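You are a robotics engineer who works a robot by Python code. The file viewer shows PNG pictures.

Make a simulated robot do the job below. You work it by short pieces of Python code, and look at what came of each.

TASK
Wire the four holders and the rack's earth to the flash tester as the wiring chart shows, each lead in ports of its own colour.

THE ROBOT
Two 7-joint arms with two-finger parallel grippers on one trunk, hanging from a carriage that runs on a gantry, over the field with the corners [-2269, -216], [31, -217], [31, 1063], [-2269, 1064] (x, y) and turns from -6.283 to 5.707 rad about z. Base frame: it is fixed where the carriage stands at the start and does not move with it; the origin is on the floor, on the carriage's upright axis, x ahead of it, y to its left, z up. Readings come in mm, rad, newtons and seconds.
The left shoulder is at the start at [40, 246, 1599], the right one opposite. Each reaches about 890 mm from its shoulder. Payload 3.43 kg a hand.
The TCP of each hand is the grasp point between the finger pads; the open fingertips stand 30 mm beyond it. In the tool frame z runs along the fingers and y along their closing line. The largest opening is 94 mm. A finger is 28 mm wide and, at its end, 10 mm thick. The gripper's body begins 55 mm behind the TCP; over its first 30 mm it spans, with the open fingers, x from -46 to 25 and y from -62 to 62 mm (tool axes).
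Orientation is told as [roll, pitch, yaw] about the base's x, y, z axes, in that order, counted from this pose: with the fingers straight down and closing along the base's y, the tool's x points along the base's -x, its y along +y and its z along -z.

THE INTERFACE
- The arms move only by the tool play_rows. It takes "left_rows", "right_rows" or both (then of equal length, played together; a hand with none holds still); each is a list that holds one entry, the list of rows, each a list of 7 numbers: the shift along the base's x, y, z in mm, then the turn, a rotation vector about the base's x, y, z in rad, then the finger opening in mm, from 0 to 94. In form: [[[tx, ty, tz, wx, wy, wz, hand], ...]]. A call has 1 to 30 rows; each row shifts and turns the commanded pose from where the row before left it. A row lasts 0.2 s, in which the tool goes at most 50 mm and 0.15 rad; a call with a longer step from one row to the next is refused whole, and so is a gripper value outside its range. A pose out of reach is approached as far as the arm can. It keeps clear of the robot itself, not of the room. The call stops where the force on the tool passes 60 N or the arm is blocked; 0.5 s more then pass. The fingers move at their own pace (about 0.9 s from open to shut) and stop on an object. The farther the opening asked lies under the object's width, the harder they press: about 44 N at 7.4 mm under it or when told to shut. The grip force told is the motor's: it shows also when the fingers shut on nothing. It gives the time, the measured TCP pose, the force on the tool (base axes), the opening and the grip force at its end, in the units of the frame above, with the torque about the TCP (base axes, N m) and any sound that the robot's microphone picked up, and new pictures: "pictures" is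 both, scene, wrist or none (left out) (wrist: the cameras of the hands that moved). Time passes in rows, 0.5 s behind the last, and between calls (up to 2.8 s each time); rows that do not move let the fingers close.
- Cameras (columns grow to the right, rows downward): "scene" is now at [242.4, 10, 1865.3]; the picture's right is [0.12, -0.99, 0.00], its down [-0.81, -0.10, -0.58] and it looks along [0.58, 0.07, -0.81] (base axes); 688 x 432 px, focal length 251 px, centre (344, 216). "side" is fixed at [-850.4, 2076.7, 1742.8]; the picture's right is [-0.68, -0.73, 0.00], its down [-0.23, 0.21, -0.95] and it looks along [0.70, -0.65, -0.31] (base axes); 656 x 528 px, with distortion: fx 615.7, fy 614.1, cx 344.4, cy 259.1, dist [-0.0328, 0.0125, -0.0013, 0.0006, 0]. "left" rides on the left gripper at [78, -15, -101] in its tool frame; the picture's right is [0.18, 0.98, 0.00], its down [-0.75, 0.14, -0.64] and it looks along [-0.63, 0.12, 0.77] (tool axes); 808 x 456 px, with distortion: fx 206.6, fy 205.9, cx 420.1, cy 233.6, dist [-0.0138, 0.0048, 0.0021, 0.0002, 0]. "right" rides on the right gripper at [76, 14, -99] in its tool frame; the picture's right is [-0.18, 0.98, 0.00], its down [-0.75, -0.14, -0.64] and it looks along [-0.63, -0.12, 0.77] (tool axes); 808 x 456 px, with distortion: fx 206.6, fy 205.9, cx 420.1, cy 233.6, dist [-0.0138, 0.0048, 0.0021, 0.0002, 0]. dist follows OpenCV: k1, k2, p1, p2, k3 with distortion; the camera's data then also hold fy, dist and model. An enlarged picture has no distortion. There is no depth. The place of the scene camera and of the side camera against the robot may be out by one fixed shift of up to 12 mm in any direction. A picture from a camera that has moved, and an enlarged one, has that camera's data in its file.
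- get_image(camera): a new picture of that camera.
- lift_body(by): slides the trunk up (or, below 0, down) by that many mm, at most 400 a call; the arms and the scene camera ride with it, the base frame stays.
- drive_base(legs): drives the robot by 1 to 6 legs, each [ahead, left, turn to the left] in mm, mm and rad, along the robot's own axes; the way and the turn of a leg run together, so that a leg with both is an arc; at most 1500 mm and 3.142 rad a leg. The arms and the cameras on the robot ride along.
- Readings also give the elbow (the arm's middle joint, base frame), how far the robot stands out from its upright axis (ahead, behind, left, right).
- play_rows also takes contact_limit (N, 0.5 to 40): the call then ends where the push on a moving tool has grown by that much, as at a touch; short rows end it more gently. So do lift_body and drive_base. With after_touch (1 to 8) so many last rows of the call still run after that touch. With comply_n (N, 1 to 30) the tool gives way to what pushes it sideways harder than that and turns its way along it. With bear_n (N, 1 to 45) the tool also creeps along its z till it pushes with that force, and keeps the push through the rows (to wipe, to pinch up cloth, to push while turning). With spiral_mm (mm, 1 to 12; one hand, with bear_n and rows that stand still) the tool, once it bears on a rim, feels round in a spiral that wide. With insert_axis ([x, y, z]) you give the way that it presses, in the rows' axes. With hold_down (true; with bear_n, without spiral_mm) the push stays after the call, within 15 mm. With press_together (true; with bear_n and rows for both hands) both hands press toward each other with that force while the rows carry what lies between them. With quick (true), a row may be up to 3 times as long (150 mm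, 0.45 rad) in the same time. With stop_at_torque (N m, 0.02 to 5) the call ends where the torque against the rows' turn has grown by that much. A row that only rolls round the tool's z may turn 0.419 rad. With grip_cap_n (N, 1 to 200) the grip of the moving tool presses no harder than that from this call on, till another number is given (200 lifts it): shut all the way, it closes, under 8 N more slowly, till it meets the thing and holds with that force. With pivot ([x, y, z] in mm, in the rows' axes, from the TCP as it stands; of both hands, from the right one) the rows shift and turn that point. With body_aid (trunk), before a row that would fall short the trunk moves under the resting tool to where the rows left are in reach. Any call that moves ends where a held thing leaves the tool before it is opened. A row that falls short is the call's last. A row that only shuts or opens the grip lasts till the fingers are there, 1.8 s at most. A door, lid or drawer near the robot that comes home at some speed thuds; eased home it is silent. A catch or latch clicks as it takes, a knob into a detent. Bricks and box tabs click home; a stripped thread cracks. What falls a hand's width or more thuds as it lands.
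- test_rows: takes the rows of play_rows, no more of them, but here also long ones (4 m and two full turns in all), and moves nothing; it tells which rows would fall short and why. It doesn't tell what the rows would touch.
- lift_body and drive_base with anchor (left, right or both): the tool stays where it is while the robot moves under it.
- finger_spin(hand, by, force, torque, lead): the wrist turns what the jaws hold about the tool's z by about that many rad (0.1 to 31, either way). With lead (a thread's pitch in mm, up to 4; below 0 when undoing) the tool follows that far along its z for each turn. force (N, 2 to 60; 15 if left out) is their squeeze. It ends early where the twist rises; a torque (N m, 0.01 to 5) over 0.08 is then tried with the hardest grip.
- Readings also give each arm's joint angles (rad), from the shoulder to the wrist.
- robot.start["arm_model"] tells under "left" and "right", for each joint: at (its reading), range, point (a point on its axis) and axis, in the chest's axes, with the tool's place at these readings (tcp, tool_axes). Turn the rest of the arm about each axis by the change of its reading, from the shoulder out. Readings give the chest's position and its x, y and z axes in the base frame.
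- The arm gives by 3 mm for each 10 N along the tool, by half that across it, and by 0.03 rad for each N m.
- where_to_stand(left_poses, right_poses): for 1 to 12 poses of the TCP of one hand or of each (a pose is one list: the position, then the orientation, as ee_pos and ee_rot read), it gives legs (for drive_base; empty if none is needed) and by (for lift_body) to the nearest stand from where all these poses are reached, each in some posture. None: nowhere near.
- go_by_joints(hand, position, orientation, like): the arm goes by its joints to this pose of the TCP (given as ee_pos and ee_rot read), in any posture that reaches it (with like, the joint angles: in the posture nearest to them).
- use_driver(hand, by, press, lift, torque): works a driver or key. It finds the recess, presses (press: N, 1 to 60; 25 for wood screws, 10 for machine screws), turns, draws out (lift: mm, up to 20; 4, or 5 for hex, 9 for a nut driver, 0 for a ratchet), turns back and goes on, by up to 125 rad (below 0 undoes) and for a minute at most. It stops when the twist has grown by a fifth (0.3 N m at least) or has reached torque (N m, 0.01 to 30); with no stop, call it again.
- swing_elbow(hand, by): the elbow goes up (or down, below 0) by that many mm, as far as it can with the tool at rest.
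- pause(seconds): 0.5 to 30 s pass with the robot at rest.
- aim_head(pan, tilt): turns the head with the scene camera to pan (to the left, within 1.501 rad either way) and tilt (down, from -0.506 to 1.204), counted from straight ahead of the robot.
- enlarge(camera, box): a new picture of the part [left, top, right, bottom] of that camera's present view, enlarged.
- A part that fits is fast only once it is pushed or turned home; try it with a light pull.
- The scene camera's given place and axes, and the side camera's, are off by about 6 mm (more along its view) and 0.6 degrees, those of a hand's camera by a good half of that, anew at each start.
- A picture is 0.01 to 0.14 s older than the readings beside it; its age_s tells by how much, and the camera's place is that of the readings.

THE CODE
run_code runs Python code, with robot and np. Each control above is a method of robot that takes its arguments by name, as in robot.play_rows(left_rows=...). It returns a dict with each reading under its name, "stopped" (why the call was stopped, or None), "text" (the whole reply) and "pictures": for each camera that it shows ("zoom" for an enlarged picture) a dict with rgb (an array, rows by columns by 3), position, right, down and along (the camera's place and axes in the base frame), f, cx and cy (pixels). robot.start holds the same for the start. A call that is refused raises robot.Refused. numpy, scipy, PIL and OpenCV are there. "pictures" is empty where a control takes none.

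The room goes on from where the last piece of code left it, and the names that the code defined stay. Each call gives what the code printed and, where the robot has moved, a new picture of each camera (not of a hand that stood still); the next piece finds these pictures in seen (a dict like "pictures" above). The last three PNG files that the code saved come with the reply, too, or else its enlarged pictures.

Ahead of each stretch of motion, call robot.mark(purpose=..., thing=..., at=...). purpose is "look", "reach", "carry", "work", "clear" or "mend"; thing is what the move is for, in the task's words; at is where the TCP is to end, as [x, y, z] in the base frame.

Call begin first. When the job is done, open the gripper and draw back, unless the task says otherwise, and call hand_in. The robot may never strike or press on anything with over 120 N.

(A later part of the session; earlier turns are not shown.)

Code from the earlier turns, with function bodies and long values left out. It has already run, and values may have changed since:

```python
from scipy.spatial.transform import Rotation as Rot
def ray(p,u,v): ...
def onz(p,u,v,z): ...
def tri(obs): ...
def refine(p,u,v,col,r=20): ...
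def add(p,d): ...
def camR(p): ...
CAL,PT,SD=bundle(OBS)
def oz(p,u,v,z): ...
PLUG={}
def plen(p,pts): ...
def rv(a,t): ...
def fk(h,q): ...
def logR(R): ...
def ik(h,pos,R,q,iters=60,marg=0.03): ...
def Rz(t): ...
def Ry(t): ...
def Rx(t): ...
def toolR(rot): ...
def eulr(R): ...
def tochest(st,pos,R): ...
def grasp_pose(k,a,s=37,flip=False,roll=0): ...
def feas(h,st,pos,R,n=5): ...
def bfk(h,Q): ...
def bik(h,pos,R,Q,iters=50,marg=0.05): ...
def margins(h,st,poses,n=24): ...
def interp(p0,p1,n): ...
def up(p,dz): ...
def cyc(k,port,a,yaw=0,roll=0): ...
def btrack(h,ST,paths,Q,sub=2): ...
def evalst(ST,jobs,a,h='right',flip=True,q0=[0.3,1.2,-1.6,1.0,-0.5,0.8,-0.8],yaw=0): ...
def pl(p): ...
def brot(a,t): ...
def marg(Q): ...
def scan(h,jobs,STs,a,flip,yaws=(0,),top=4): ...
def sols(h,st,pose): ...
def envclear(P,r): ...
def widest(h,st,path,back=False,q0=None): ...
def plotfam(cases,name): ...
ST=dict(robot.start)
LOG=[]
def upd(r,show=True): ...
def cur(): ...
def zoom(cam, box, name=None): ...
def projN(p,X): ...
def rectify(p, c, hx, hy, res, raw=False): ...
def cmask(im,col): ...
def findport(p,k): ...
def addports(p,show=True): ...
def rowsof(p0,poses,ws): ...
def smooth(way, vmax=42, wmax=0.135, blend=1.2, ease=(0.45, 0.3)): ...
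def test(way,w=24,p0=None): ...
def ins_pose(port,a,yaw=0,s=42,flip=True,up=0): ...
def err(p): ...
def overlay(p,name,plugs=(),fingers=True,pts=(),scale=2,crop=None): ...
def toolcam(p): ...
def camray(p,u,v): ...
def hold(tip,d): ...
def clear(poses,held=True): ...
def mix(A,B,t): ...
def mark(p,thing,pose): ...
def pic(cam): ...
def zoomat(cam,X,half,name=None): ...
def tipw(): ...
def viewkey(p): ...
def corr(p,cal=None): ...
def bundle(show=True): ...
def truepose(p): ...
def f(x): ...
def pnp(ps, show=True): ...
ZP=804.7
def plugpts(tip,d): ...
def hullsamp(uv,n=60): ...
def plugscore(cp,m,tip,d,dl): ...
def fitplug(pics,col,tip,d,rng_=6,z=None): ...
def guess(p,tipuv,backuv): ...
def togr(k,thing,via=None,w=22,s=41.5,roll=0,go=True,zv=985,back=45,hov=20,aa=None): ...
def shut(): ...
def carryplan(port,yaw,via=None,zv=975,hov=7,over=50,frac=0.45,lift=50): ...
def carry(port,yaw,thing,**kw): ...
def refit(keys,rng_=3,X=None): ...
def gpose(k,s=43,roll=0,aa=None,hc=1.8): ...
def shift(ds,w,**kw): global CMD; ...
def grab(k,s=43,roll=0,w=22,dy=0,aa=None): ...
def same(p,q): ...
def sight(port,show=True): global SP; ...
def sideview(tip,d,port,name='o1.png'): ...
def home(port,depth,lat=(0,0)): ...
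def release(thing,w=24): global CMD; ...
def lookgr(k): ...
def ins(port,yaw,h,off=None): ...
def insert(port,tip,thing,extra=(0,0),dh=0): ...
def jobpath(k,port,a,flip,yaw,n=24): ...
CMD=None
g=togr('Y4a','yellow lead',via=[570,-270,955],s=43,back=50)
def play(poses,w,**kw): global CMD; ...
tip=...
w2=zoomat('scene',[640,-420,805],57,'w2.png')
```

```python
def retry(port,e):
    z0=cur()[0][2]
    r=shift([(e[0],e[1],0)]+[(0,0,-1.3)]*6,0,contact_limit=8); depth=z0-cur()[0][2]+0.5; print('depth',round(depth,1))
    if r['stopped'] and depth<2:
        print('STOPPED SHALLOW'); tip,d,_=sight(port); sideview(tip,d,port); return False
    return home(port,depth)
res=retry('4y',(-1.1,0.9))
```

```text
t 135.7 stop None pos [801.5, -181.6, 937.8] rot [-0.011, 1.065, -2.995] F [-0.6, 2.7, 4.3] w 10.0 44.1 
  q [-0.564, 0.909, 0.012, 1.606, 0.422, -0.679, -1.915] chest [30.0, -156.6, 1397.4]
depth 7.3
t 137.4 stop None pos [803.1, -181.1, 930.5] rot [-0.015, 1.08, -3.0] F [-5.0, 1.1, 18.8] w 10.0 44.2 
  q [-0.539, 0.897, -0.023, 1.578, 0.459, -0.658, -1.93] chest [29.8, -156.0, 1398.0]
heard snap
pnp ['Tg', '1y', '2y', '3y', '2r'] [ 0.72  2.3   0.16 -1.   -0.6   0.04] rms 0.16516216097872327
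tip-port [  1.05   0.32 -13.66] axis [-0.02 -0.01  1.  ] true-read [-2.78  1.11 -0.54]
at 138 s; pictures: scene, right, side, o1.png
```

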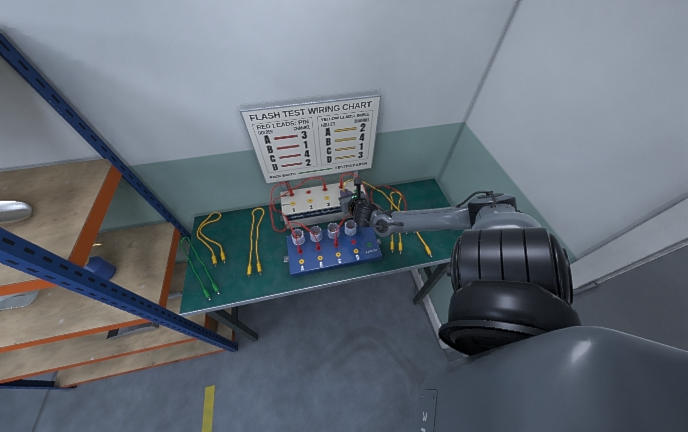

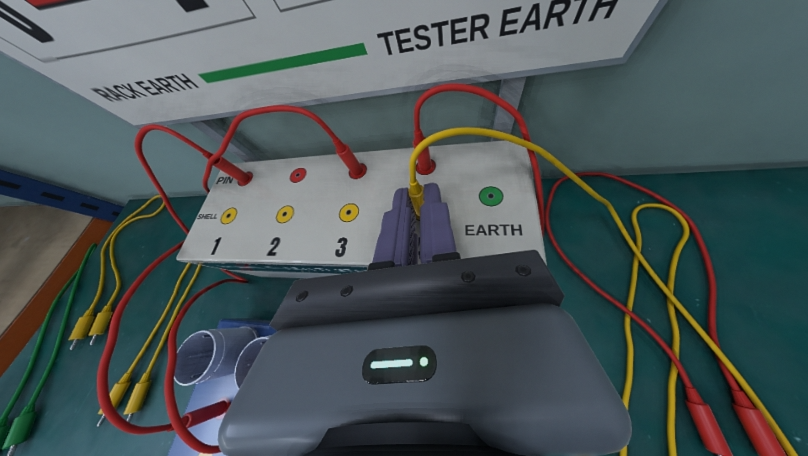

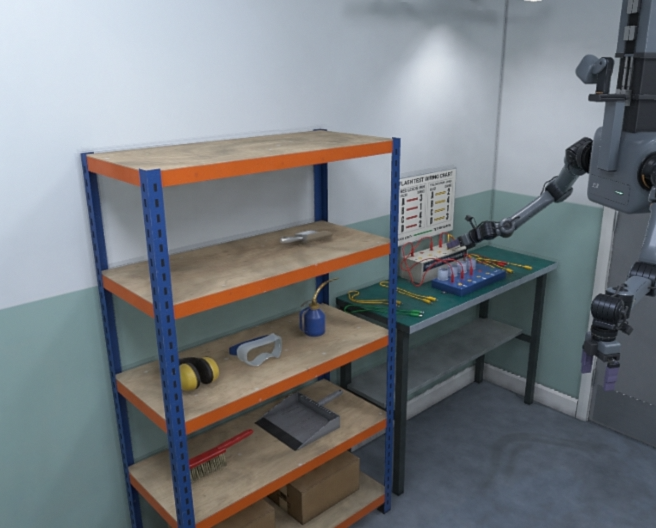

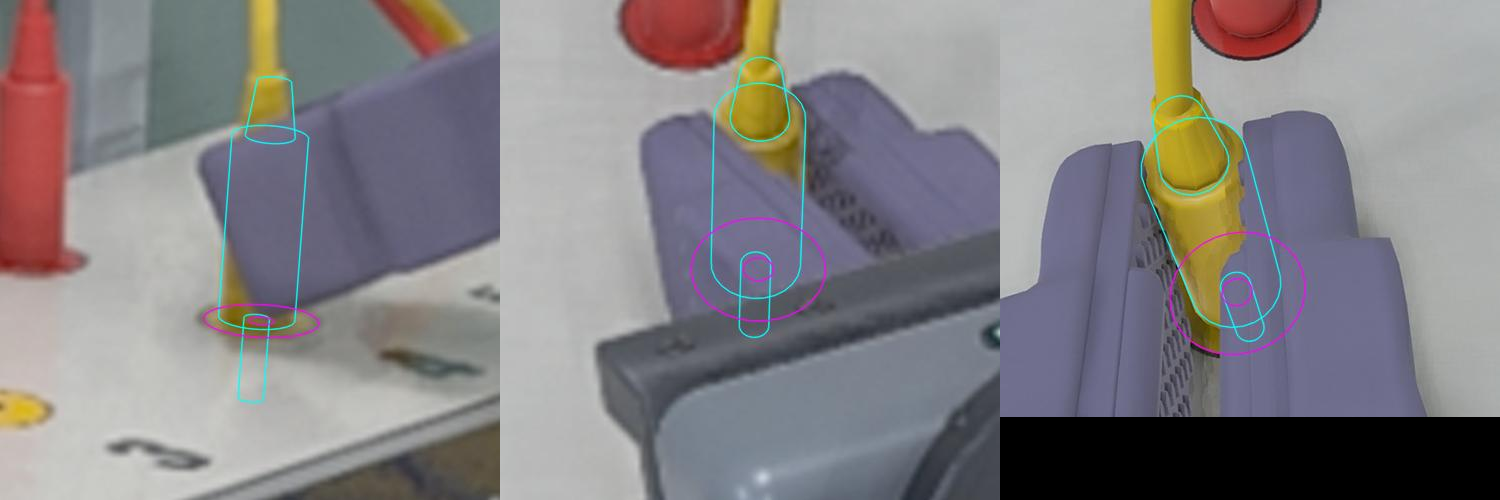

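```python
def insert(port,tip,thing,extra=(0,0),dh=0):
    e=PT[port]-tip; e[:2]+=extra; h=-e[2]+dh; mark('work',thing,(cur()[0]+e+[0,0,-14],0))
    if np.hypot(*e[:2])>1.2 and h>4:
        d1=h-2.5; shift([(e[0]*0.5,e[1]*0.5,-d1*0.5),(e[0]*0.3,e[1]*0.3,-d1*0.5)],0)
        tip,d,_=sight(port,False); e=PT[port]-tip; e[:2]+=extra; h=-e[2]+dh
    z0=cur()[0][2]; n=int(np.ceil((h+6)/1.5))
    r=shift([(e[0]*0.9,e[1]*0.9,-min(h/3,1.5))]+[(0,0,-1.5)]*n,0,contact_limit=8); depth=z0-cur()[0][2]-h; print('depth',round(depth,1))
    if r['stopped'] and depth<1.5:
        print('STOPPED SHALLOW'); tip,d,_=sight(port); sideview(tip,d,port); return False
    return home(port,depth)
r=release('yellow lead')
zoom('right',[365,160,475,230],'w1.png')
w2=zoomat('scene',[600,-420,805],57)
PLUG['Y4b']=fitplug([w2],'y',*guess(w2,*[projN(corr(w2),oz(q,u,v,ZP)) for q,u,v in []] ) if False else PLUG['Y4b'],12)
overlay(w2,'o2.png',[PLUG['Y4b']],fingers=False,scale=1)
```

```text
t 138.6 stop None pos [800.9, -183.1, 929.4] rot [0.006, 1.058, -2.983] F [0.4, -0.2, -0.5] w 24.2 0.1 
  q [-0.55, 0.902, -0.009, 1.583, 0.426, -0.67, -1.916] chest [29.3, -155.9, 1397.8]
plug [ 535.72 -457.9   804.7 ] deg 2.0 score 0.68
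at 139 s; pictures: scene, right, side, w1.png, o2.png
```

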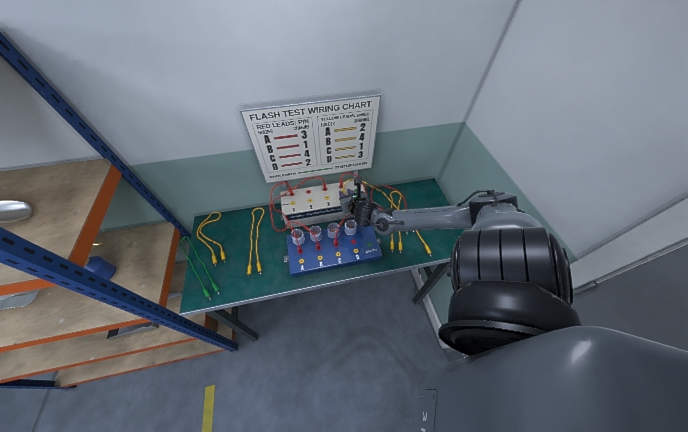

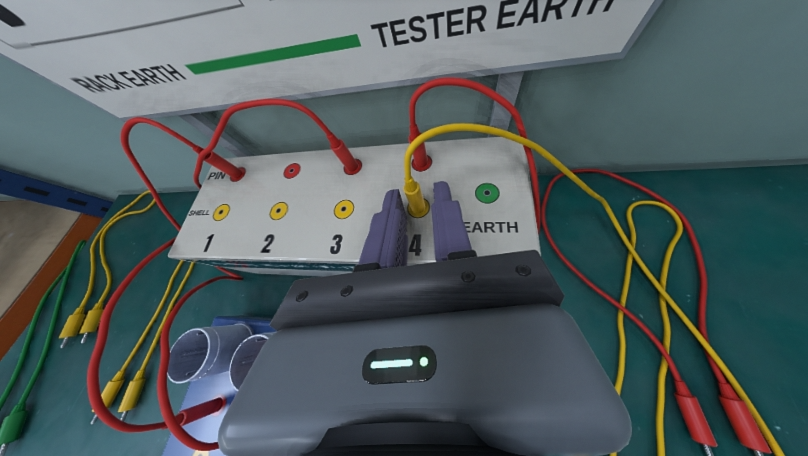

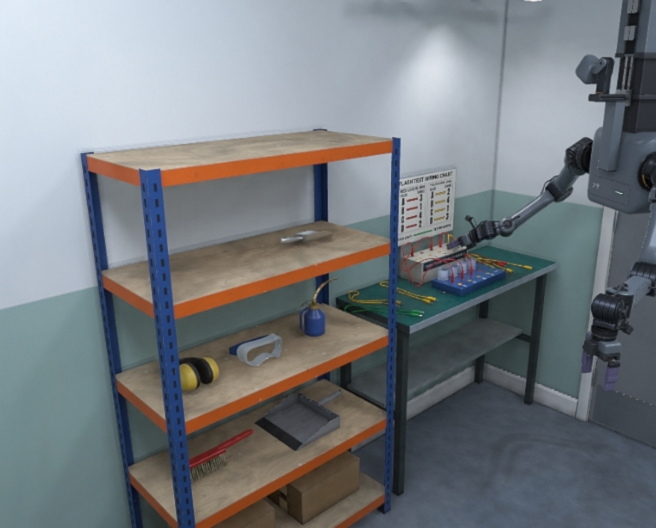

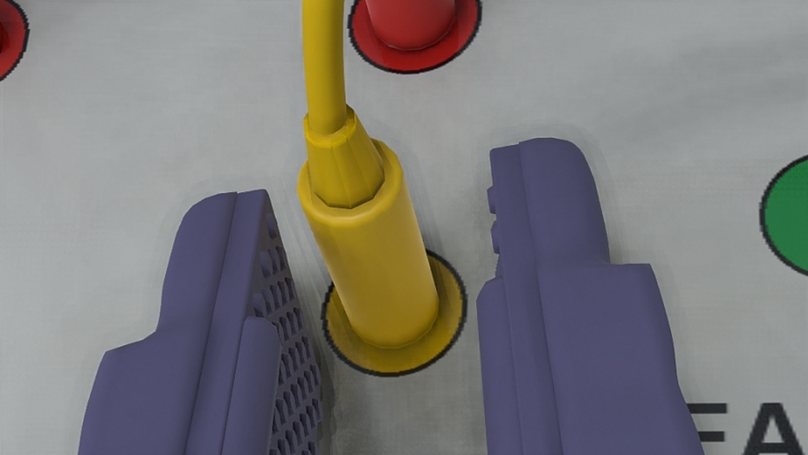

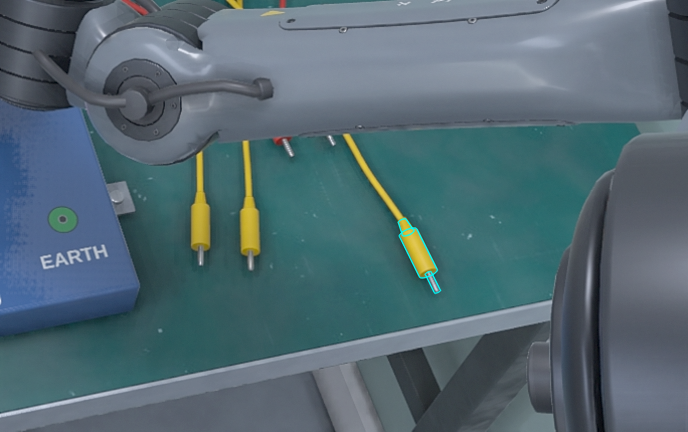

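```python
def carryplan(port,yaw,via=None,zv=975,hov=7,over=50,frac=0.45,lift=50,via2=None,dx=0):
    c=cur(); hv=ins(port,yaw,hov)
    if via is None: via=np.r_[c[0][:2]*0.55+hv[0][:2]*0.45,zv]
    way=[c,up(c,lift),(np.array(via,float),mix(c[1],hv[1],frac))]
    if via2 is not None: way.append((np.array(via2,float),mix(c[1],hv[1],(1+frac)/2+0.1)))
    ps=smooth(way+[(hv[0]+[dx,0,over],hv[1]),hv],vmax=38)
    t=test(ps+[ins(port,yaw,-18)],0) if len(ps)<30 else 'too long'
    print(port,yaw,len(ps),clear(ps[2:-2]),t); return ps,t=='every row is in reach'
g=togr('Y4b','yellow lead',via=[630,-350,1000],s=42.5,back=60)
if g is not None:
    A,B=lookgr('Y4b')
    if grab('Y4b',s=42.5):
        out=carry('By',0.1,'yellow lead',via=[640,-300,1010],via2=[630,-90,1040],frac=0.45,hov=8,over=70,lift=70)
        if out: tip,d=out; print(ST['right_elbow'])
```

```text
17 {'bench': (23, 14), 'tester': (58, 0)} every row is in reach
t 141.5 stop None pos [606.7, -398.7, 962.6] rot [-0.017, -0.162, -3.081] F [0.3, 0.7, 0.2] w 22.2 0.0 
  q [-1.15, 0.867, 0.967, 1.674, -1.468, -0.208, -1.107] chest [28.9, -156.6, 1397.2]
(array([ 25.63,  57.59, 109.12]), array([  33.46, -360.4 ,   19.02]))
hand plug [ 536.4  -456.76  804.7 ] deg 1.4 score 0.79
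scene plug [ 535.5  -457.57  804.7 ] deg 2.1 score 0.63
plug [ 536.39 -456.76  804.7 ] deg 1.4 score 0.79
Traceback (most recent call last):
  File "code70", line 13, in <module>
    if grab('Y4b',s=42.5):
       ~~~~^^^^^^^^^^^^^^
  File "code49", line 24, in grab
    r=play([up(g,z) for z in zs],w,contact_limit=3); print('err',err(g))
  File "code66", line 8, in play
    r=upd(robot.play_rows(right_rows=[rowsof(p0,poses,ws)],**kw))
          ~~~~~~~~~~~~~~~^^^^^^^^^^^^^^^^^^^^^^^^^^^^^^^^^^^^^^^
Refused: row 1 steps farther than a row can; nothing moved
at 141 s; pictures: scene, right, side, o1.png
```

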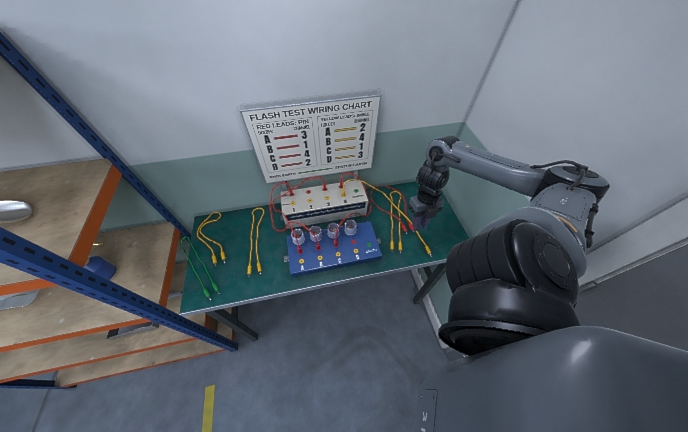

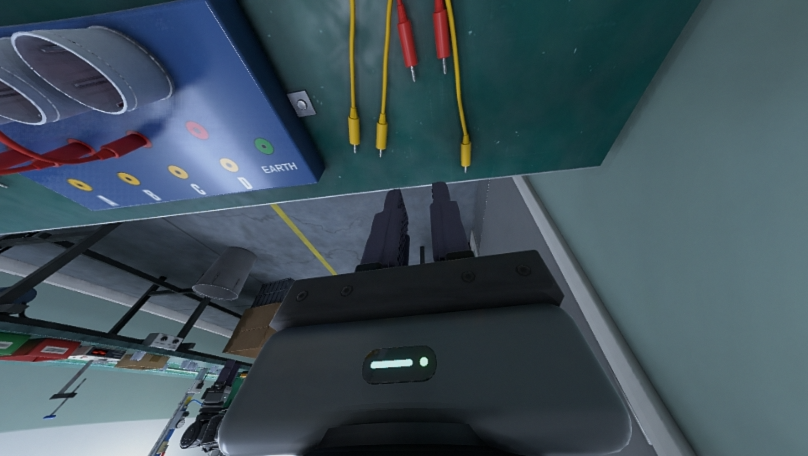

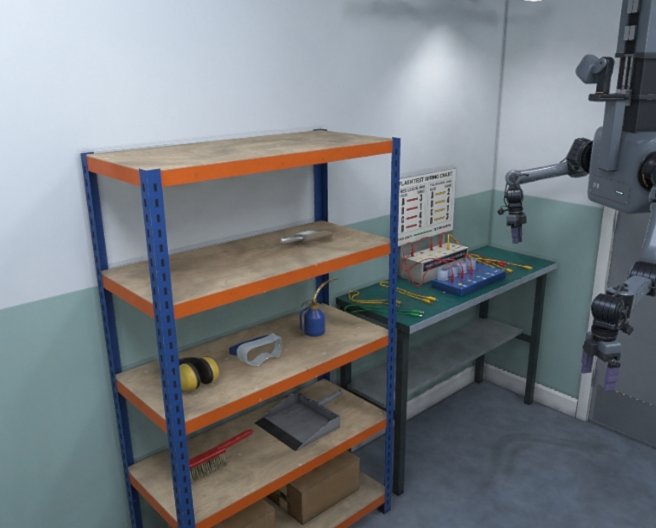

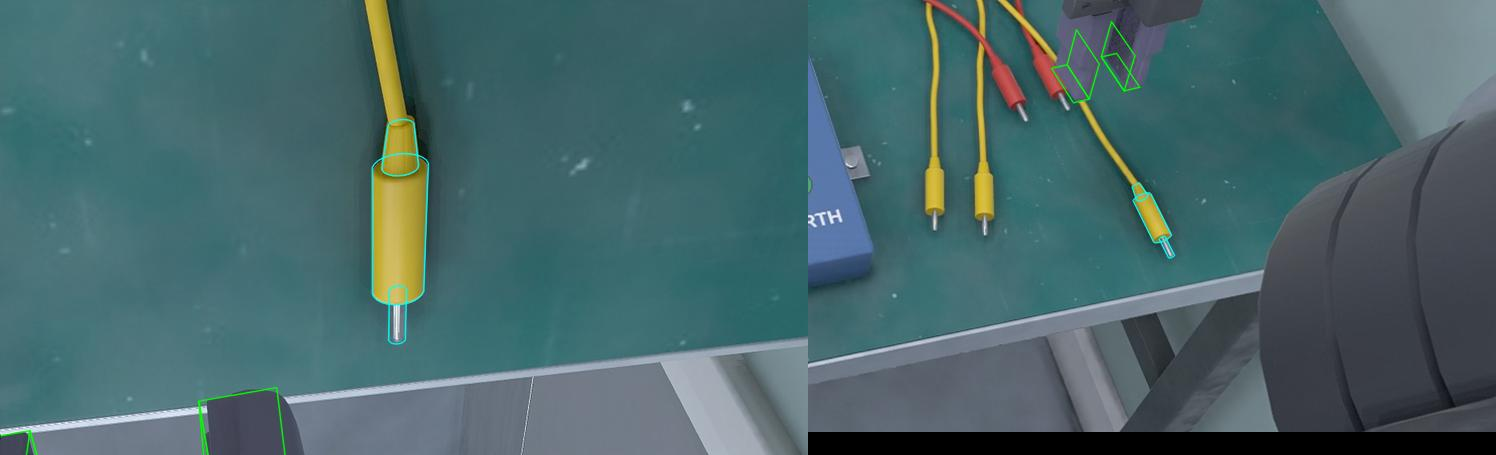

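```python
print(LOG[-1]['text'][-900:]); print(ST['right_elbow'])
def stance(): 
    ax=ST['chest axes'][0]; return tuple(ST['chest position'])+(np.arctan2(ax[1],ax[0]),)
g=gpose('Y4b',42.5)
for ps_ in (cur(),up(g,20),g):
    Q,E,P5=sols('right',stance(),ps_); m=marg(Q); o=np.argsort(-E[:,2])
    print('pose',ps_[0]); 
    for j in o[::max(1,len(o)//9)]: print('  ',Q[j],E[j].round(),round(m[j],2))
print(test([up(g,70),up(g,20),g]))
```

```text
les: [0.311, 0.22, 0.614, 1.323, -0.056, -1.702, -0.593]
left_elbow: [-179.8, 154.6, 1095.5]
right_ee_pos: [606.7, -398.7, 962.6]
right_ee_rot: [-0.017, -0.162, -3.081]
right_contact_force: [0.3, 0.7, 0.2]
right_wrist_torque: [0.01, -0.04, 0.01]
right_gripper_width: 22.2
right_gripper_force: 0.0
right_joint angles: [-1.15, 0.867, 0.967, 1.674, -1.468, -0.208, -1.107]
right_elbow: [412.3, -536.1, 1301.7]
right hand out of reach, approached as far as the arm can: row 12 (row 12: joint 1, 5 at its end (1 is at the shoulder); short by 9.0 mm and 0.052 rad)
right joints allow a turn about the tool's z of: [4.014, -1.745]
trunk travel left (down, up): [-550.0, 231.0]
robot x, y, heading: [28.8, -155.8, 1.047]
stands out: [509.0, 206.0, 615.0, 738.0]
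chest position: [28.9, -156.6, 1397.2]
chest axes: [[0.5036, 0.8639, 0.0], [-0.8639, 0.5036, 0.0], [0.0, 0.0, 1.0]]
head pan, tilt: [-1.25, 0.951]
[412.3, -536.1, 1301.7]
pose [ 606.7 -398.7  962.6]
   [ 2.81  1.14  1.93  1.83 -0.06  0.3  -0.45] [ 562. -366. 1503.] 0.16
   [-0.09  1.97 -1.33  1.83 -0.2   0.29 -0.52] [ 550. -394. 1501.] 0.59
   [ 0.26  1.95 -1.52  1.82 -0.39  0.27 -0.62] [ 532. -430. 1491.] 0.62
   [-0.92  2.15 -1.    1.82  0.4   0.27 -0.22] [ 590. -276. 1482.] 0.23
   [ 0.76  1.96 -1.79  1.8  -0.65  0.21 -0.75] [ 505. -474. 1466.] 0.6
   [ 1.04  1.99 -1.94  1.79 -0.8   0.16 -0.83] [ 488. -496. 1444.] 0.57
   [1.72 0.8  2.16 1.78 0.88 0.13 0.02] [ 597. -189. 1413.] 0.4
   [ 1.56  2.11 -2.14  1.74 -1.13  0.02 -0.98] [ 449. -530. 1382.] 0.34
   [ 1.75  2.17 -2.17  1.72 -1.27 -0.07 -1.03] [ 433. -536. 1350.] 0.2
   [ 1.27  0.6   2.04  1.7   1.36 -0.13  0.23] [ 571. -139. 1305.] 0.11
pose [ 581.09 -455.23  853.48]
   [ 1.04  1.49 -2.53  1.26 -0.42  0.71 -0.68] [ 565. -393. 1352.] 0.03
   [-0.48  1.47 -0.79  1.2  -0.73  0.63 -0.9 ] [ 548. -420. 1339.] 0.68
   [-0.72  1.39 -0.38  1.15 -0.93  0.55 -1.05] [ 535. -435. 1323.] 0.43
   [-0.75  1.28 -0.16  1.08 -1.14  0.42 -1.2 ] [ 518. -448. 1303.] 0.33
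   [-0.72  1.19  0.01  1.01 -1.3   0.27 -1.32] [ 503. -456. 1281.] 0.17
   [-0.67  1.09  0.18  0.93 -1.44  0.08 -1.43] [ 488. -459. 1258.] 0.03
   [0.81 0.83 2.48 0.98 1.36 0.19 0.6 ] [ 559. -260. 1232.] 0.08
   [-0.21  0.29  1.16  1.25  0.48 -2.    2.42] [ 341. -355. 1085.] 0.01
   [-0.15  0.25  1.31  1.28  0.08 -1.98  2.7 ] [ 338. -337. 1078.] 0.03
   [-0.1   0.24  1.44  1.27 -0.24 -1.98  2.92] [ 344. -325. 1077.] 0.02
pose [ 581.09 -455.23  833.48]
   [ 0.85  1.42 -2.41  1.2  -0.31  0.74 -0.6 ] [ 567. -381. 1333.] 0.15
   [-0.17  1.42 -1.12  1.13 -0.71  0.65 -0.9 ] [ 548. -412. 1318.] 0.76
   [-0.44  1.36 -0.7   1.07 -0.9   0.57 -1.05] [ 536. -425. 1305.] 0.56
   [-0.55  1.24 -0.32  0.97 -1.16  0.4  -1.26] [ 516. -439. 1279.] 0.3
   [-0.55  1.11 -0.04  0.86 -1.36  0.17 -1.43] [ 497. -444. 1252.] 0.11
   [0.71 0.83 2.53 0.86 1.36 0.17 0.67] [ 550. -274. 1218.] 0.03
   [-0.21  0.39  0.98  1.04  0.99 -1.99  2.02] [ 370. -361. 1096.] 0.02
   [-0.19  0.31  1.13  1.15  0.6  -1.94  2.33] [ 351. -351. 1086.] 0.06
   [-0.04  0.29  1.59  1.13 -0.7  -1.95 -3.  ] [ 365. -321. 1082.] 0.0
   [-0.12  0.25  1.38  1.21 -0.12 -1.92  2.85] [ 345. -331. 1078.] 0.09
every row is in reach
at 141 s; pictures: scene, side
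```

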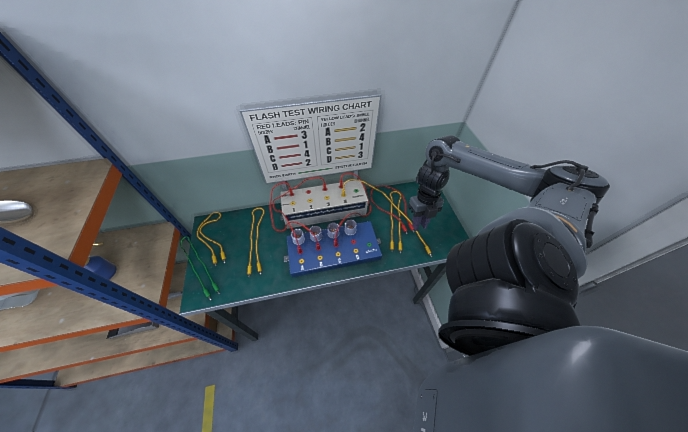

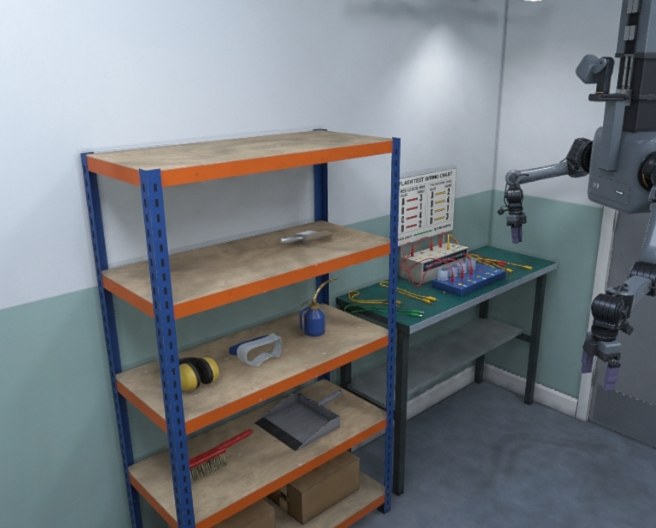

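```python
c=cur(); q0=np.array(ST['right_joint angles'])
def trace(ps,q0):
    prev=(np.array([q0]),np.array([9.]));hist=[]
    for p in ps:
        Q,E,P5=sols('right',stance(),p)
        if not len(Q): print('none'); return
        D=np.abs(Q[:,None]-prev[0][None]).max(2); M=np.where(D<0.35,0,-1).max(1); k=M>=0
        if not k.any(): print('break',D.min()); return
        Q=Q[k]; print(p[0].round(),len(Q),marg(Q).max().round(2),Q[marg(Q).argmax()]); prev=(Q,None)
for fr in (0.0,0.3):
    ps=smooth([c,(g[0]+[8,0,55],mix(c[1],g[1],fr)),up(g,20)],vmax=30,wmax=0.1); print(fr,test(ps+[g]),clear(ps,False)); trace(ps,q0)
```

```text
0.0 every row is in reach {'bench': (23, 8)}
break 1.9523205461616704
0.3 every row is in reach {'bench': (23, 7)}
[ 605. -406.  953.] 1 0.0 [-1.15  0.87  0.94  1.65 -1.45 -0.2  -1.13]
[ 600. -420.  935.] 2 0.03 [-1.12  0.87  0.89  1.57 -1.43 -0.2  -1.19]
[ 595. -435.  915.] 2 0.05 [-1.08  0.86  0.83  1.48 -1.41 -0.2  -1.26]
[ 590. -449.  894.] 5 0.09 [-1.07  0.91  0.72  1.38 -1.36 -0.13 -1.3 ]
[ 586. -455.  875.] 7 0.13 [-1.02  1.02  0.54  1.25 -1.32  0.   -1.31]
[ 584. -455.  864.] 12 0.2 [-0.95  1.15  0.29  1.16 -1.26  0.18 -1.28]
[ 582. -455.  857.] 14 0.29 [-0.86  1.26 -0.01  1.12 -1.14  0.37 -1.2 ]
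[ 581. -455.  853.] 14 0.43 [-0.72  1.39 -0.38  1.15 -0.93  0.55 -1.05]
at 141 s; pictures: scene, side
```

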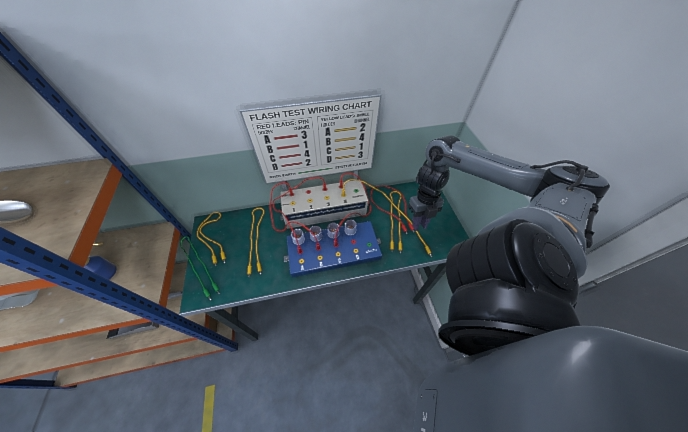

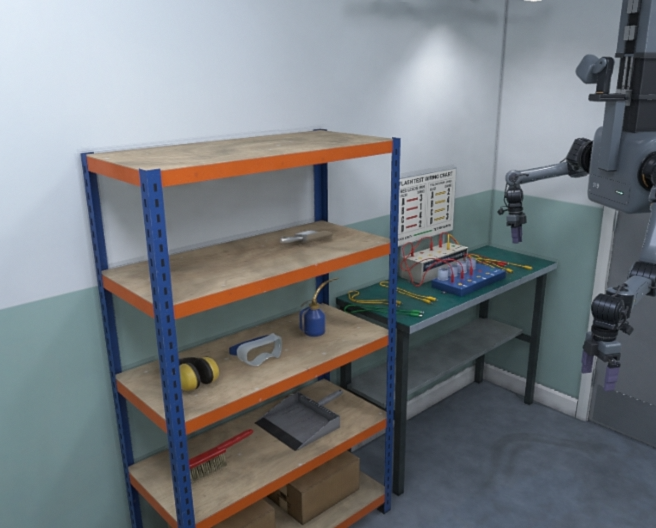

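```python
_play=play
def play(poses,w,**kw):
    global CMD
    r=_play(poses,w,**kw)
    if 'out of reach' in r['text']:
        CMD=None; raise RuntimeError([l for l in r['text'].split('\n') if 'out of reach' in l])
    return r
CMD=None
mark('reach','yellow lead',g)
ps=smooth([c,(g[0]+[8,0,58],mix(c[1],g[1],0.25)),up(g,24)],vmax=30,wmax=0.1)
r=play(ps,22); print(err(ps[-1]),ST['right_elbow'])
A,B=lookgr('Y4b')
```

```text
t 143.4 stop None pos [581.2, -456.6, 854.7] rot [-0.003, -0.518, -3.111] F [-0.1, 0.5, -0.1] w 22.2 0.1 
  q [-0.709, 1.122, 0.136, 0.97, -1.384, 0.15, -1.389] chest [29.0, -156.5, 1397.0]
(array([ 0.11, -1.37, -2.78]), array([ 2.77, -5.52, -0.57])) [489.9, -462.8, 1269.1]
hand plug [ 535.99 -457.53  804.7 ] deg 0.7 score 0.72
scene plug [ 535.76 -457.83  804.7 ] deg 2.6 score 0.39
at 143 s; pictures: scene, right, side, o1.png
```

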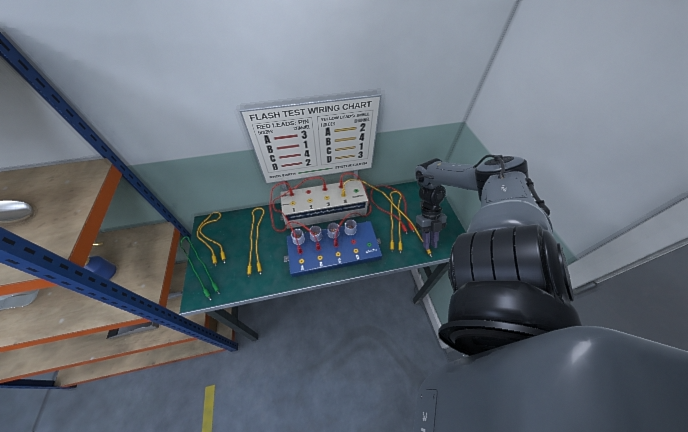

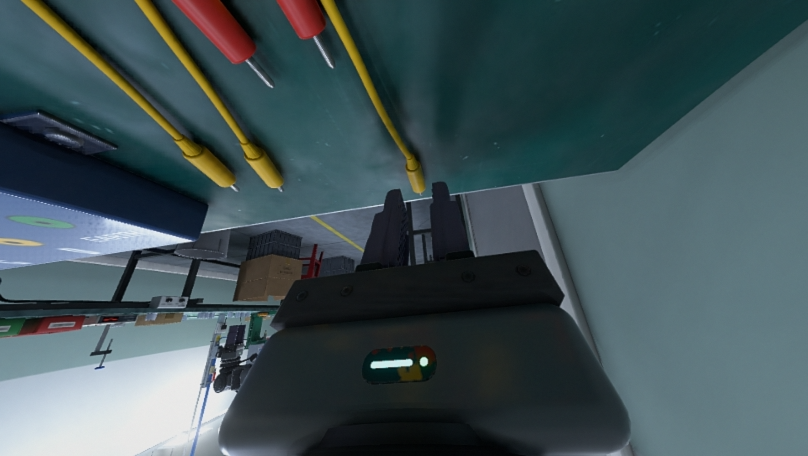

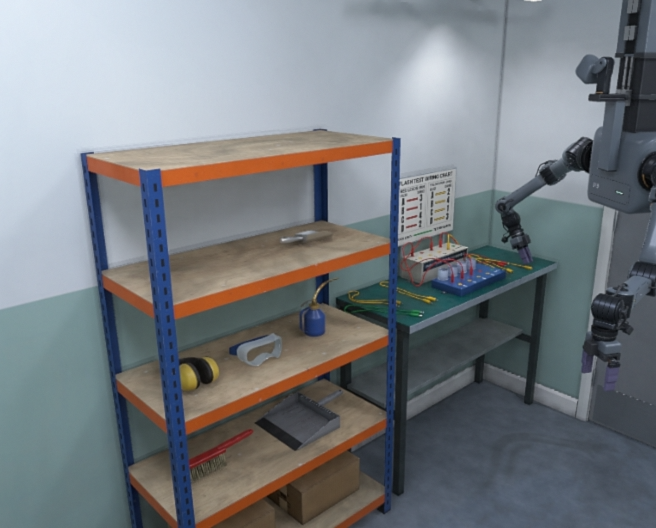

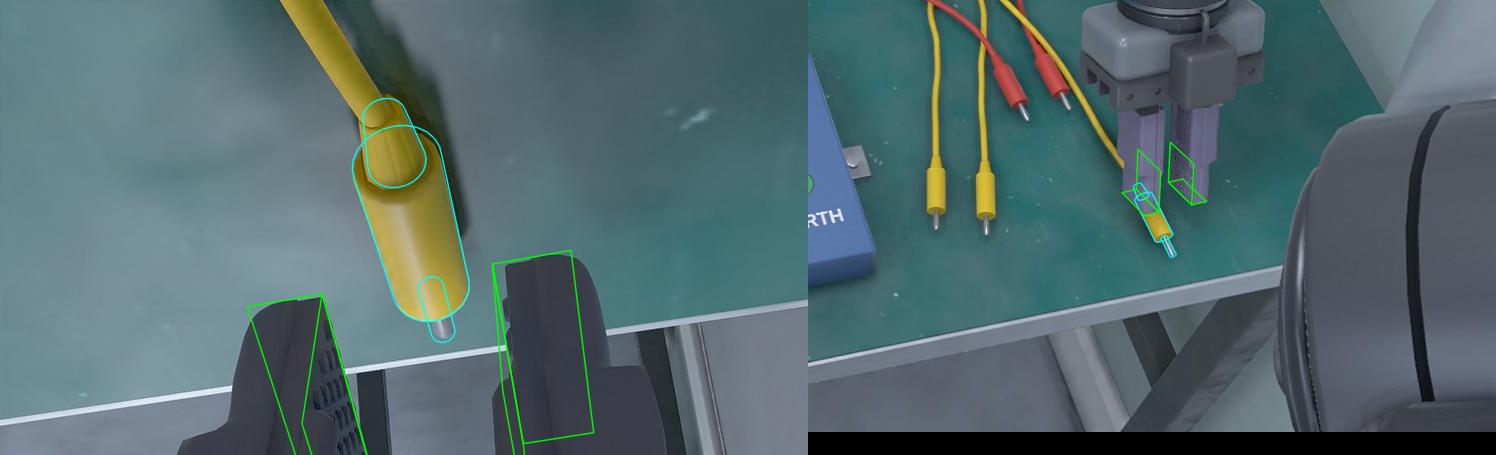

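```python
ok=grab('Y4b',s=42.5); print(ok)
def rate(ps,dq=0.3):
    dense=[];p=cur()
    for x in ps: dense+=interp(p,x,2); p=x
    prev=(np.array([ST['right_joint angles']],float),np.array([9.]));st=stance();ms=[]
    for p in dense:
        Q,E,P5=sols('right',st,p)
        if not len(Q): return -1,ms
        m=np.minimum(marg(Q),envclear(E,65)/100+0.15)
        D=np.abs(Q[:,None]-prev[0][None]).max(2); reach=np.where(D<dq,prev[1][None],-1).max(1)
        k=reach>-1
        if not k.any(): return -1,ms
        ms.append(round(float(m[k].max()),2)); prev=(Q[k],np.minimum(m,reach)[k])
    return round(float(prev[1].max()),2),ms
for via,via2,frac,yaw in [([640,-300,1010],[630,-90,1040],0.45,0.1),([620,-330,960],[620,-110,1000],0.6,0.1),([620,-330,960],[620,-110,1000],0.6,0.35),([600,-330,930],[600,-130,960],0.7,0.3),([660,-360,960],[660,-130,1020],0.7,0.3)]:
    ps,ok=carryplan('By',yaw,via=via,via2=via2,frac=frac,hov=8,over=70,lift=45); m,ms=rate(ps+[ins('By',yaw,-14)]); print('   ',m,ms[::2])
```

```text
plug [ 535.95 -457.53  804.7 ] deg 0.8 score 0.72
t 146.1 stop stopped in row 10 (right hand): the force on the tool changed by as much as was asked; the commanded pose now lies on the row's line, as far along as the tool got pos [581.3, -457.8, 833.3] rot [-0.006, -0.527, -3.117] F [-0.6, 0.4, 0.2] w 22.2 0.1 
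  q [-0.552, 1.168, -0.176, 0.897, -1.276, 0.293, -1.358] chest [28.0, -157.3, 1396.8]
err (array([ 0.35, -2.  , -0.18]), array([5.11, 3.52, 0.19]))
t 146.8 stop None pos [581.4, -457.7, 833.3] rot [-0.006, -0.527, -3.117] F [0.1, -0.6, 1.0] w 10.4 43.8 
  q [-0.552, 1.168, -0.176, 0.897, -1.276, 0.293, -1.358] chest [28.0, -157.3, 1396.8]
True
By 0.1 19 {'rack': (43, 14)} right hand would fall short: row 15, 16 (row 15: joint 3, 5 at its end (1 is at the shoulder); short by 34.0 mm and 0.087 rad; another posture of the arm reaches the last pose; with body_aid the robot looks for a place from which the rows are in reach)
    0.01 [0.46, 0.31, 0.09, 0.06, 0.03, 0.02, 0.03, 0.07, 0.12, 0.16, 0.21, 0.25, 0.22, 0.31, 0.32, 0.34, 0.33, 0.36, 0.38, 0.4]
By 0.1 20 {'rack': (43, 15)} every row is in reach
    -1 [0.46, 0.24, 0.09, 0.07, 0.07, 0.09, 0.13, 0.2, 0.28, 0.38, 0.33, 0.28, 0.27, 0.29, 0.23, 0.01]
By 0.35 20 {'rack': (42, 15)} every row is in reach
    0.09 [0.46, 0.24, 0.11, 0.09, 0.1, 0.1, 0.15, 0.17, 0.28, 0.35, 0.37, 0.32, 0.28, 0.27, 0.29, 0.36, 0.38, 0.35, 0.39, 0.39, 0.45]
By 0.3 20 {'bench': (54, 0), 'rack': (43, 15)} every row is in reach
    0.1 [0.46, 0.22, 0.12, 0.1, 0.11, 0.14, 0.17, 0.28, 0.37, 0.42, 0.38, 0.36, 0.34, 0.34, 0.39, 0.41, 0.3, 0.29, 0.32, 0.37, 0.4]
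By 0.3 22 {'rack': (44, 17)} every row is in reach
    0.1 [0.46, 0.23, 0.1, 0.1, 0.11, 0.13, 0.16, 0.22, 0.29, 0.42, 0.5, 0.43, 0.38, 0.34, 0.32, 0.32, 0.37, 0.38, 0.3, 0.28, 0.32, 0.37, 0.4]
at 147 s; pictures: scene, right, side, w1.png
```

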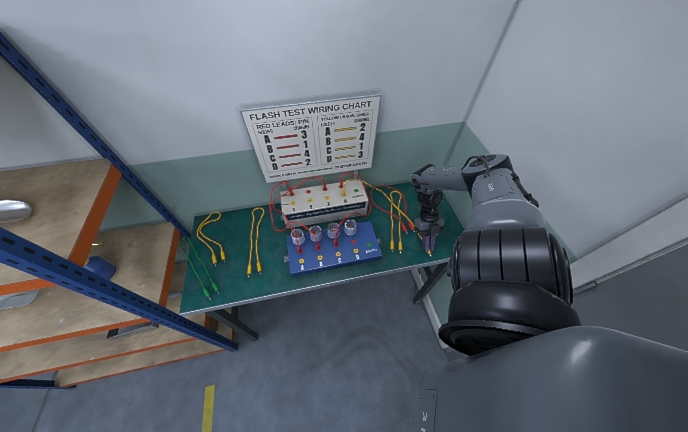

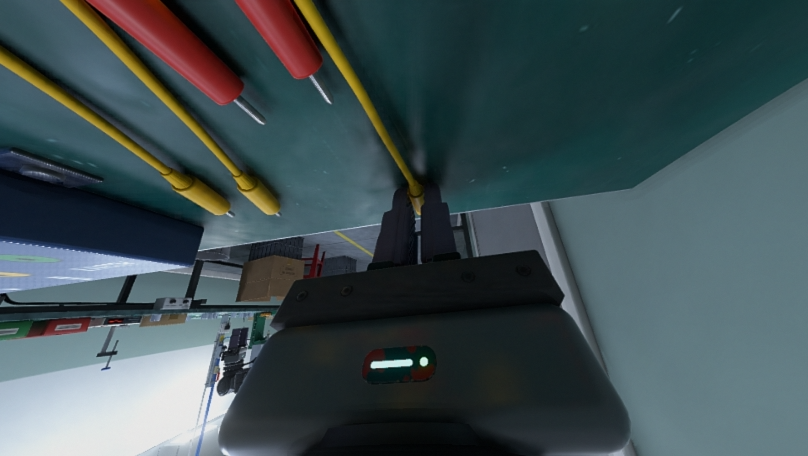

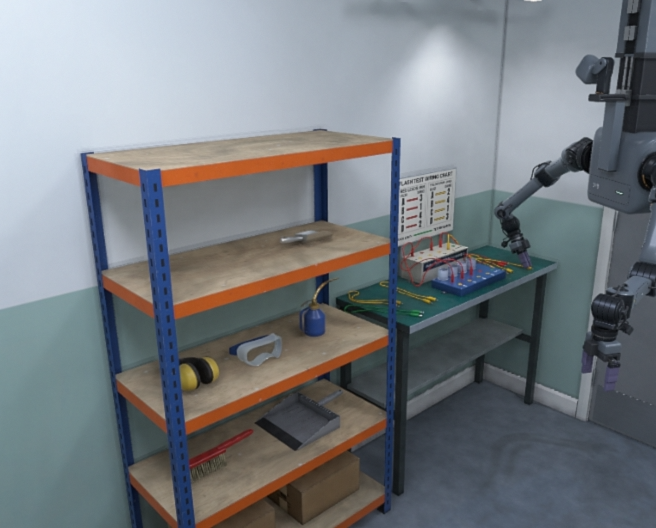

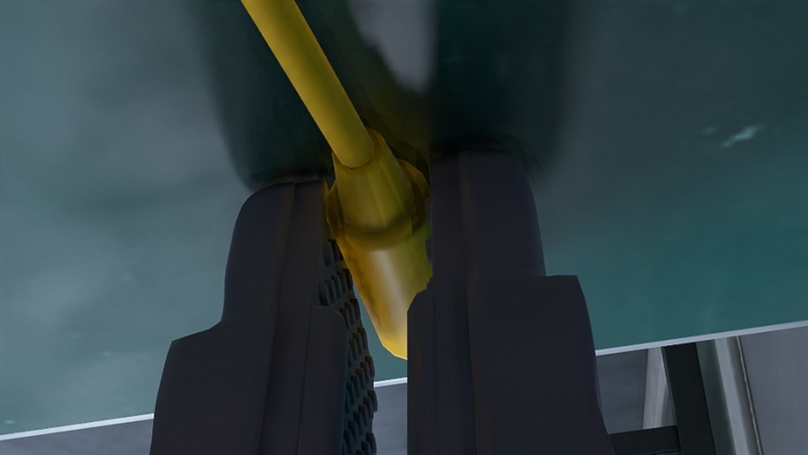

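```python
def carryplan(port,yaw,via=None,zv=975,hov=7,over=50,frac=0.45,lift=50,via2=None,dx=0,lf=0,lx=0,quiet=False):
    c=cur(); hv=ins(port,yaw,hov)
    if via is None: via=np.r_[c[0][:2]*0.55+hv[0][:2]*0.45,zv]
    way=[c,up(c,lift)] if not lf else [c,up(c,15),(c[0]+[lx,0,lift],mix(c[1],hv[1],lf))]
    way.append((np.array(via,float),mix(c[1],hv[1],frac)))
    if via2 is not None: way.append((np.array(via2,float),mix(c[1],hv[1],min(1,(1+frac)/2+0.1))))
    ps=smooth(way+[(hv[0]+[dx,0,over],hv[1]),hv],vmax=40)
    t=test(ps+[ins(port,yaw,-18)],0) if len(ps)<30 else 'too long'
    m,ms=rate(ps+[ins(port,yaw,-14)])
    print(port,yaw,len(ps),clear(ps[1:-2]),t,'room',m); return ps,t=='every row is in reach' and m>0.04
kw=dict(via=[660,-360,960],via2=[650,-130,1020],frac=0.7,hov=8,over=75,lift=50,lf=0.2,lx=25)
out=carry('By',0.3,'yellow lead',**kw)
if out: tip,d=out; print(ST['right_elbow'])
```

```text
By 0.3 21 {'bench': (33, 0), 'rack': (45, 17)} every row is in reach room 0.13
t 151.7 stop None pos [579.7, -46.4, 887.2] rot [-0.007, 1.06, -2.853] F [-0.6, 0.0, -0.3] w 10.4 43.8 
  q [-0.445, 0.213, -0.157, 1.801, 0.826, -0.454, -2.836] chest [28.9, -157.0, 1397.5]
(array([ 0.8 ,  2.35, -0.98]), array([ 3.49,  0.3 , -5.3 ]))
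pnp ['Cy', 'Dy', 'Eg', 'Dr', 'Ay'] [ 0.    2.43  0.38 -1.14 -0.44  0.28] rms 0.10383433270454921
tip-port [-0.43  1.57  6.34] axis [ 0. -0.  1.] true-read [-2.25 -0.36 -0.67]
[261.9, -375.6, 1083.5]
at 152 s; pictures: scene, right, side, o1.png
```

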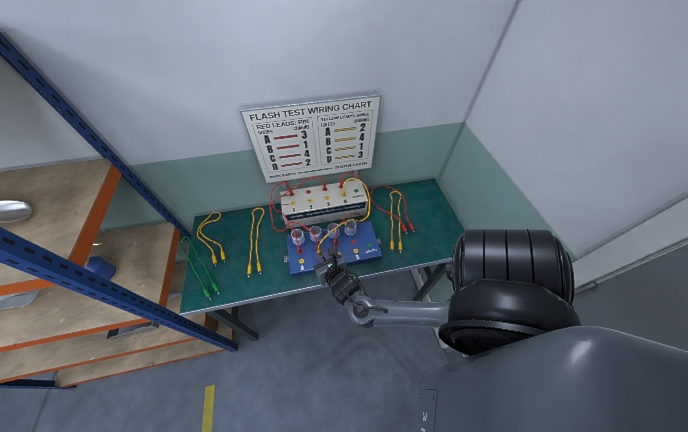

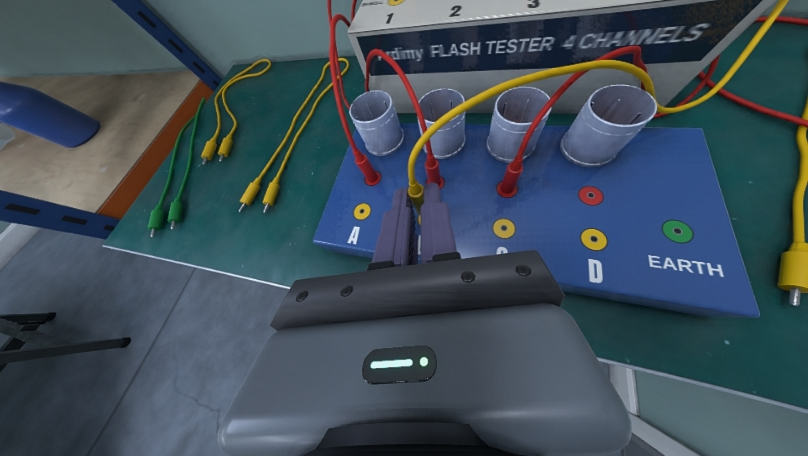

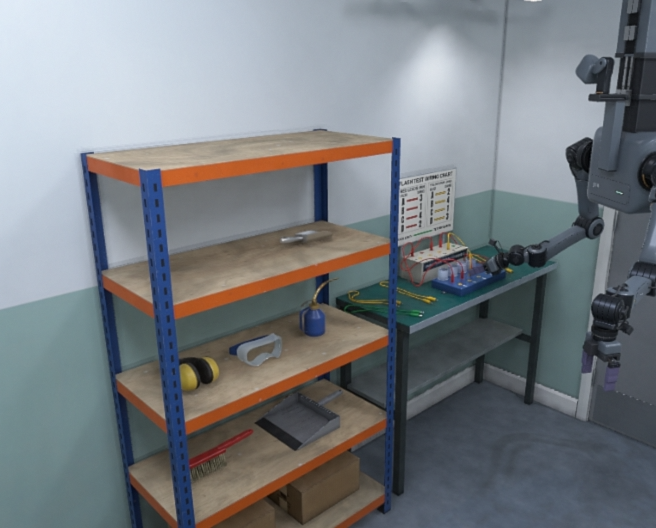

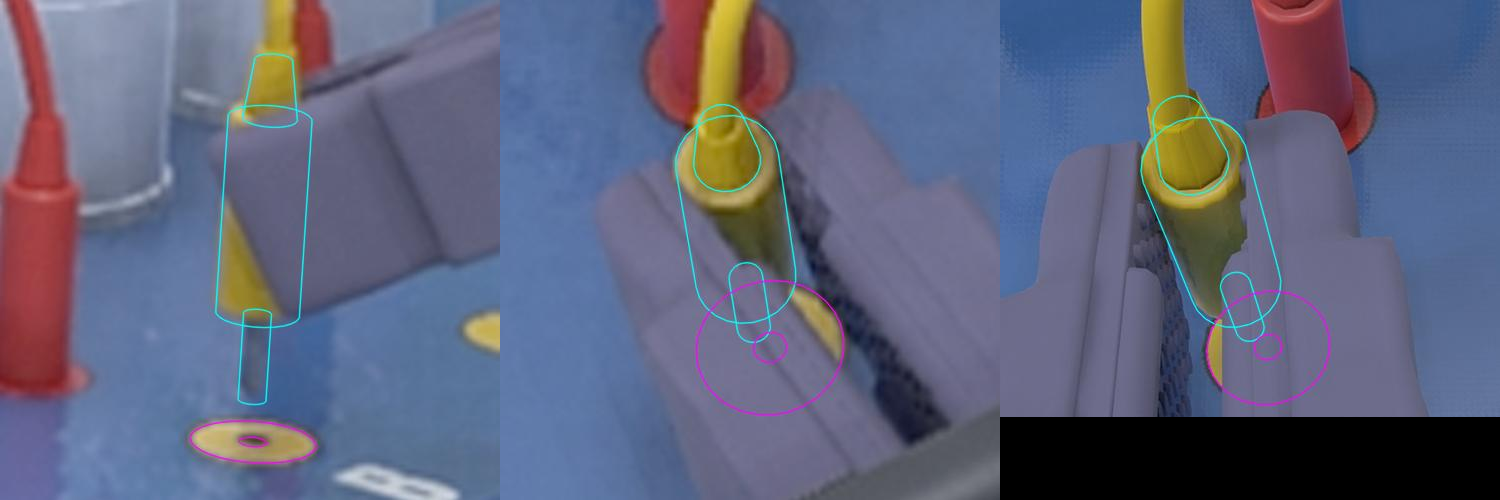

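```python
res=insert('By',tip,'yellow lead',dh=0.5)
w2=zoomat('scene',[700,-380,805],57,'w2.png')
```

```text
t 152.5 stop None pos [580.1, -46.6, 882.5] rot [-0.007, 1.06, -2.854] F [0.9, 0.2, -0.2] w 10.4 43.7 
  q [-0.443, 0.213, -0.157, 1.785, 0.82, -0.443, -2.824] chest [28.9, -157.0, 1397.5]
tip-port [-0.17  0.41  1.46] axis [ 0. -0.  1.] true-read [-2.43 -1.33 -0.87]
t 154.3 stop None pos [577.6, -48.2, 873.2] rot [-0.014, 1.064, -2.857] F [-0.2, 0.8, 2.3] w 10.4 43.8 
  q [-0.442, 0.211, -0.159, 1.756, 0.812, -0.421, -2.801] chest [29.0, -156.7, 1397.5]
depth 7.3
t 155.9 stop None pos [580.0, -47.8, 865.7] rot [-0.019, 1.072, -2.862] F [-6.0, 0.3, 15.8] w 10.4 44.1 
  q [-0.431, 0.208, -0.164, 1.721, 0.808, -0.393, -2.78] chest [28.9, -156.9, 1397.6]
heard snap
pnp ['Cy', 'Dy', 'Eg', 'Dr', 'Ay'] [ 2.04  2.22  0.16 -1.3   0.26 -0.71] rms 0.14699342838961738
tip-port [ -0.09   0.13 -14.98] axis [-0.01 -0.01  1.  ] true-read [-2.68 -0.86 -0.86]
at 156 s; pictures: scene, right, side, o1.png, w2.png
```

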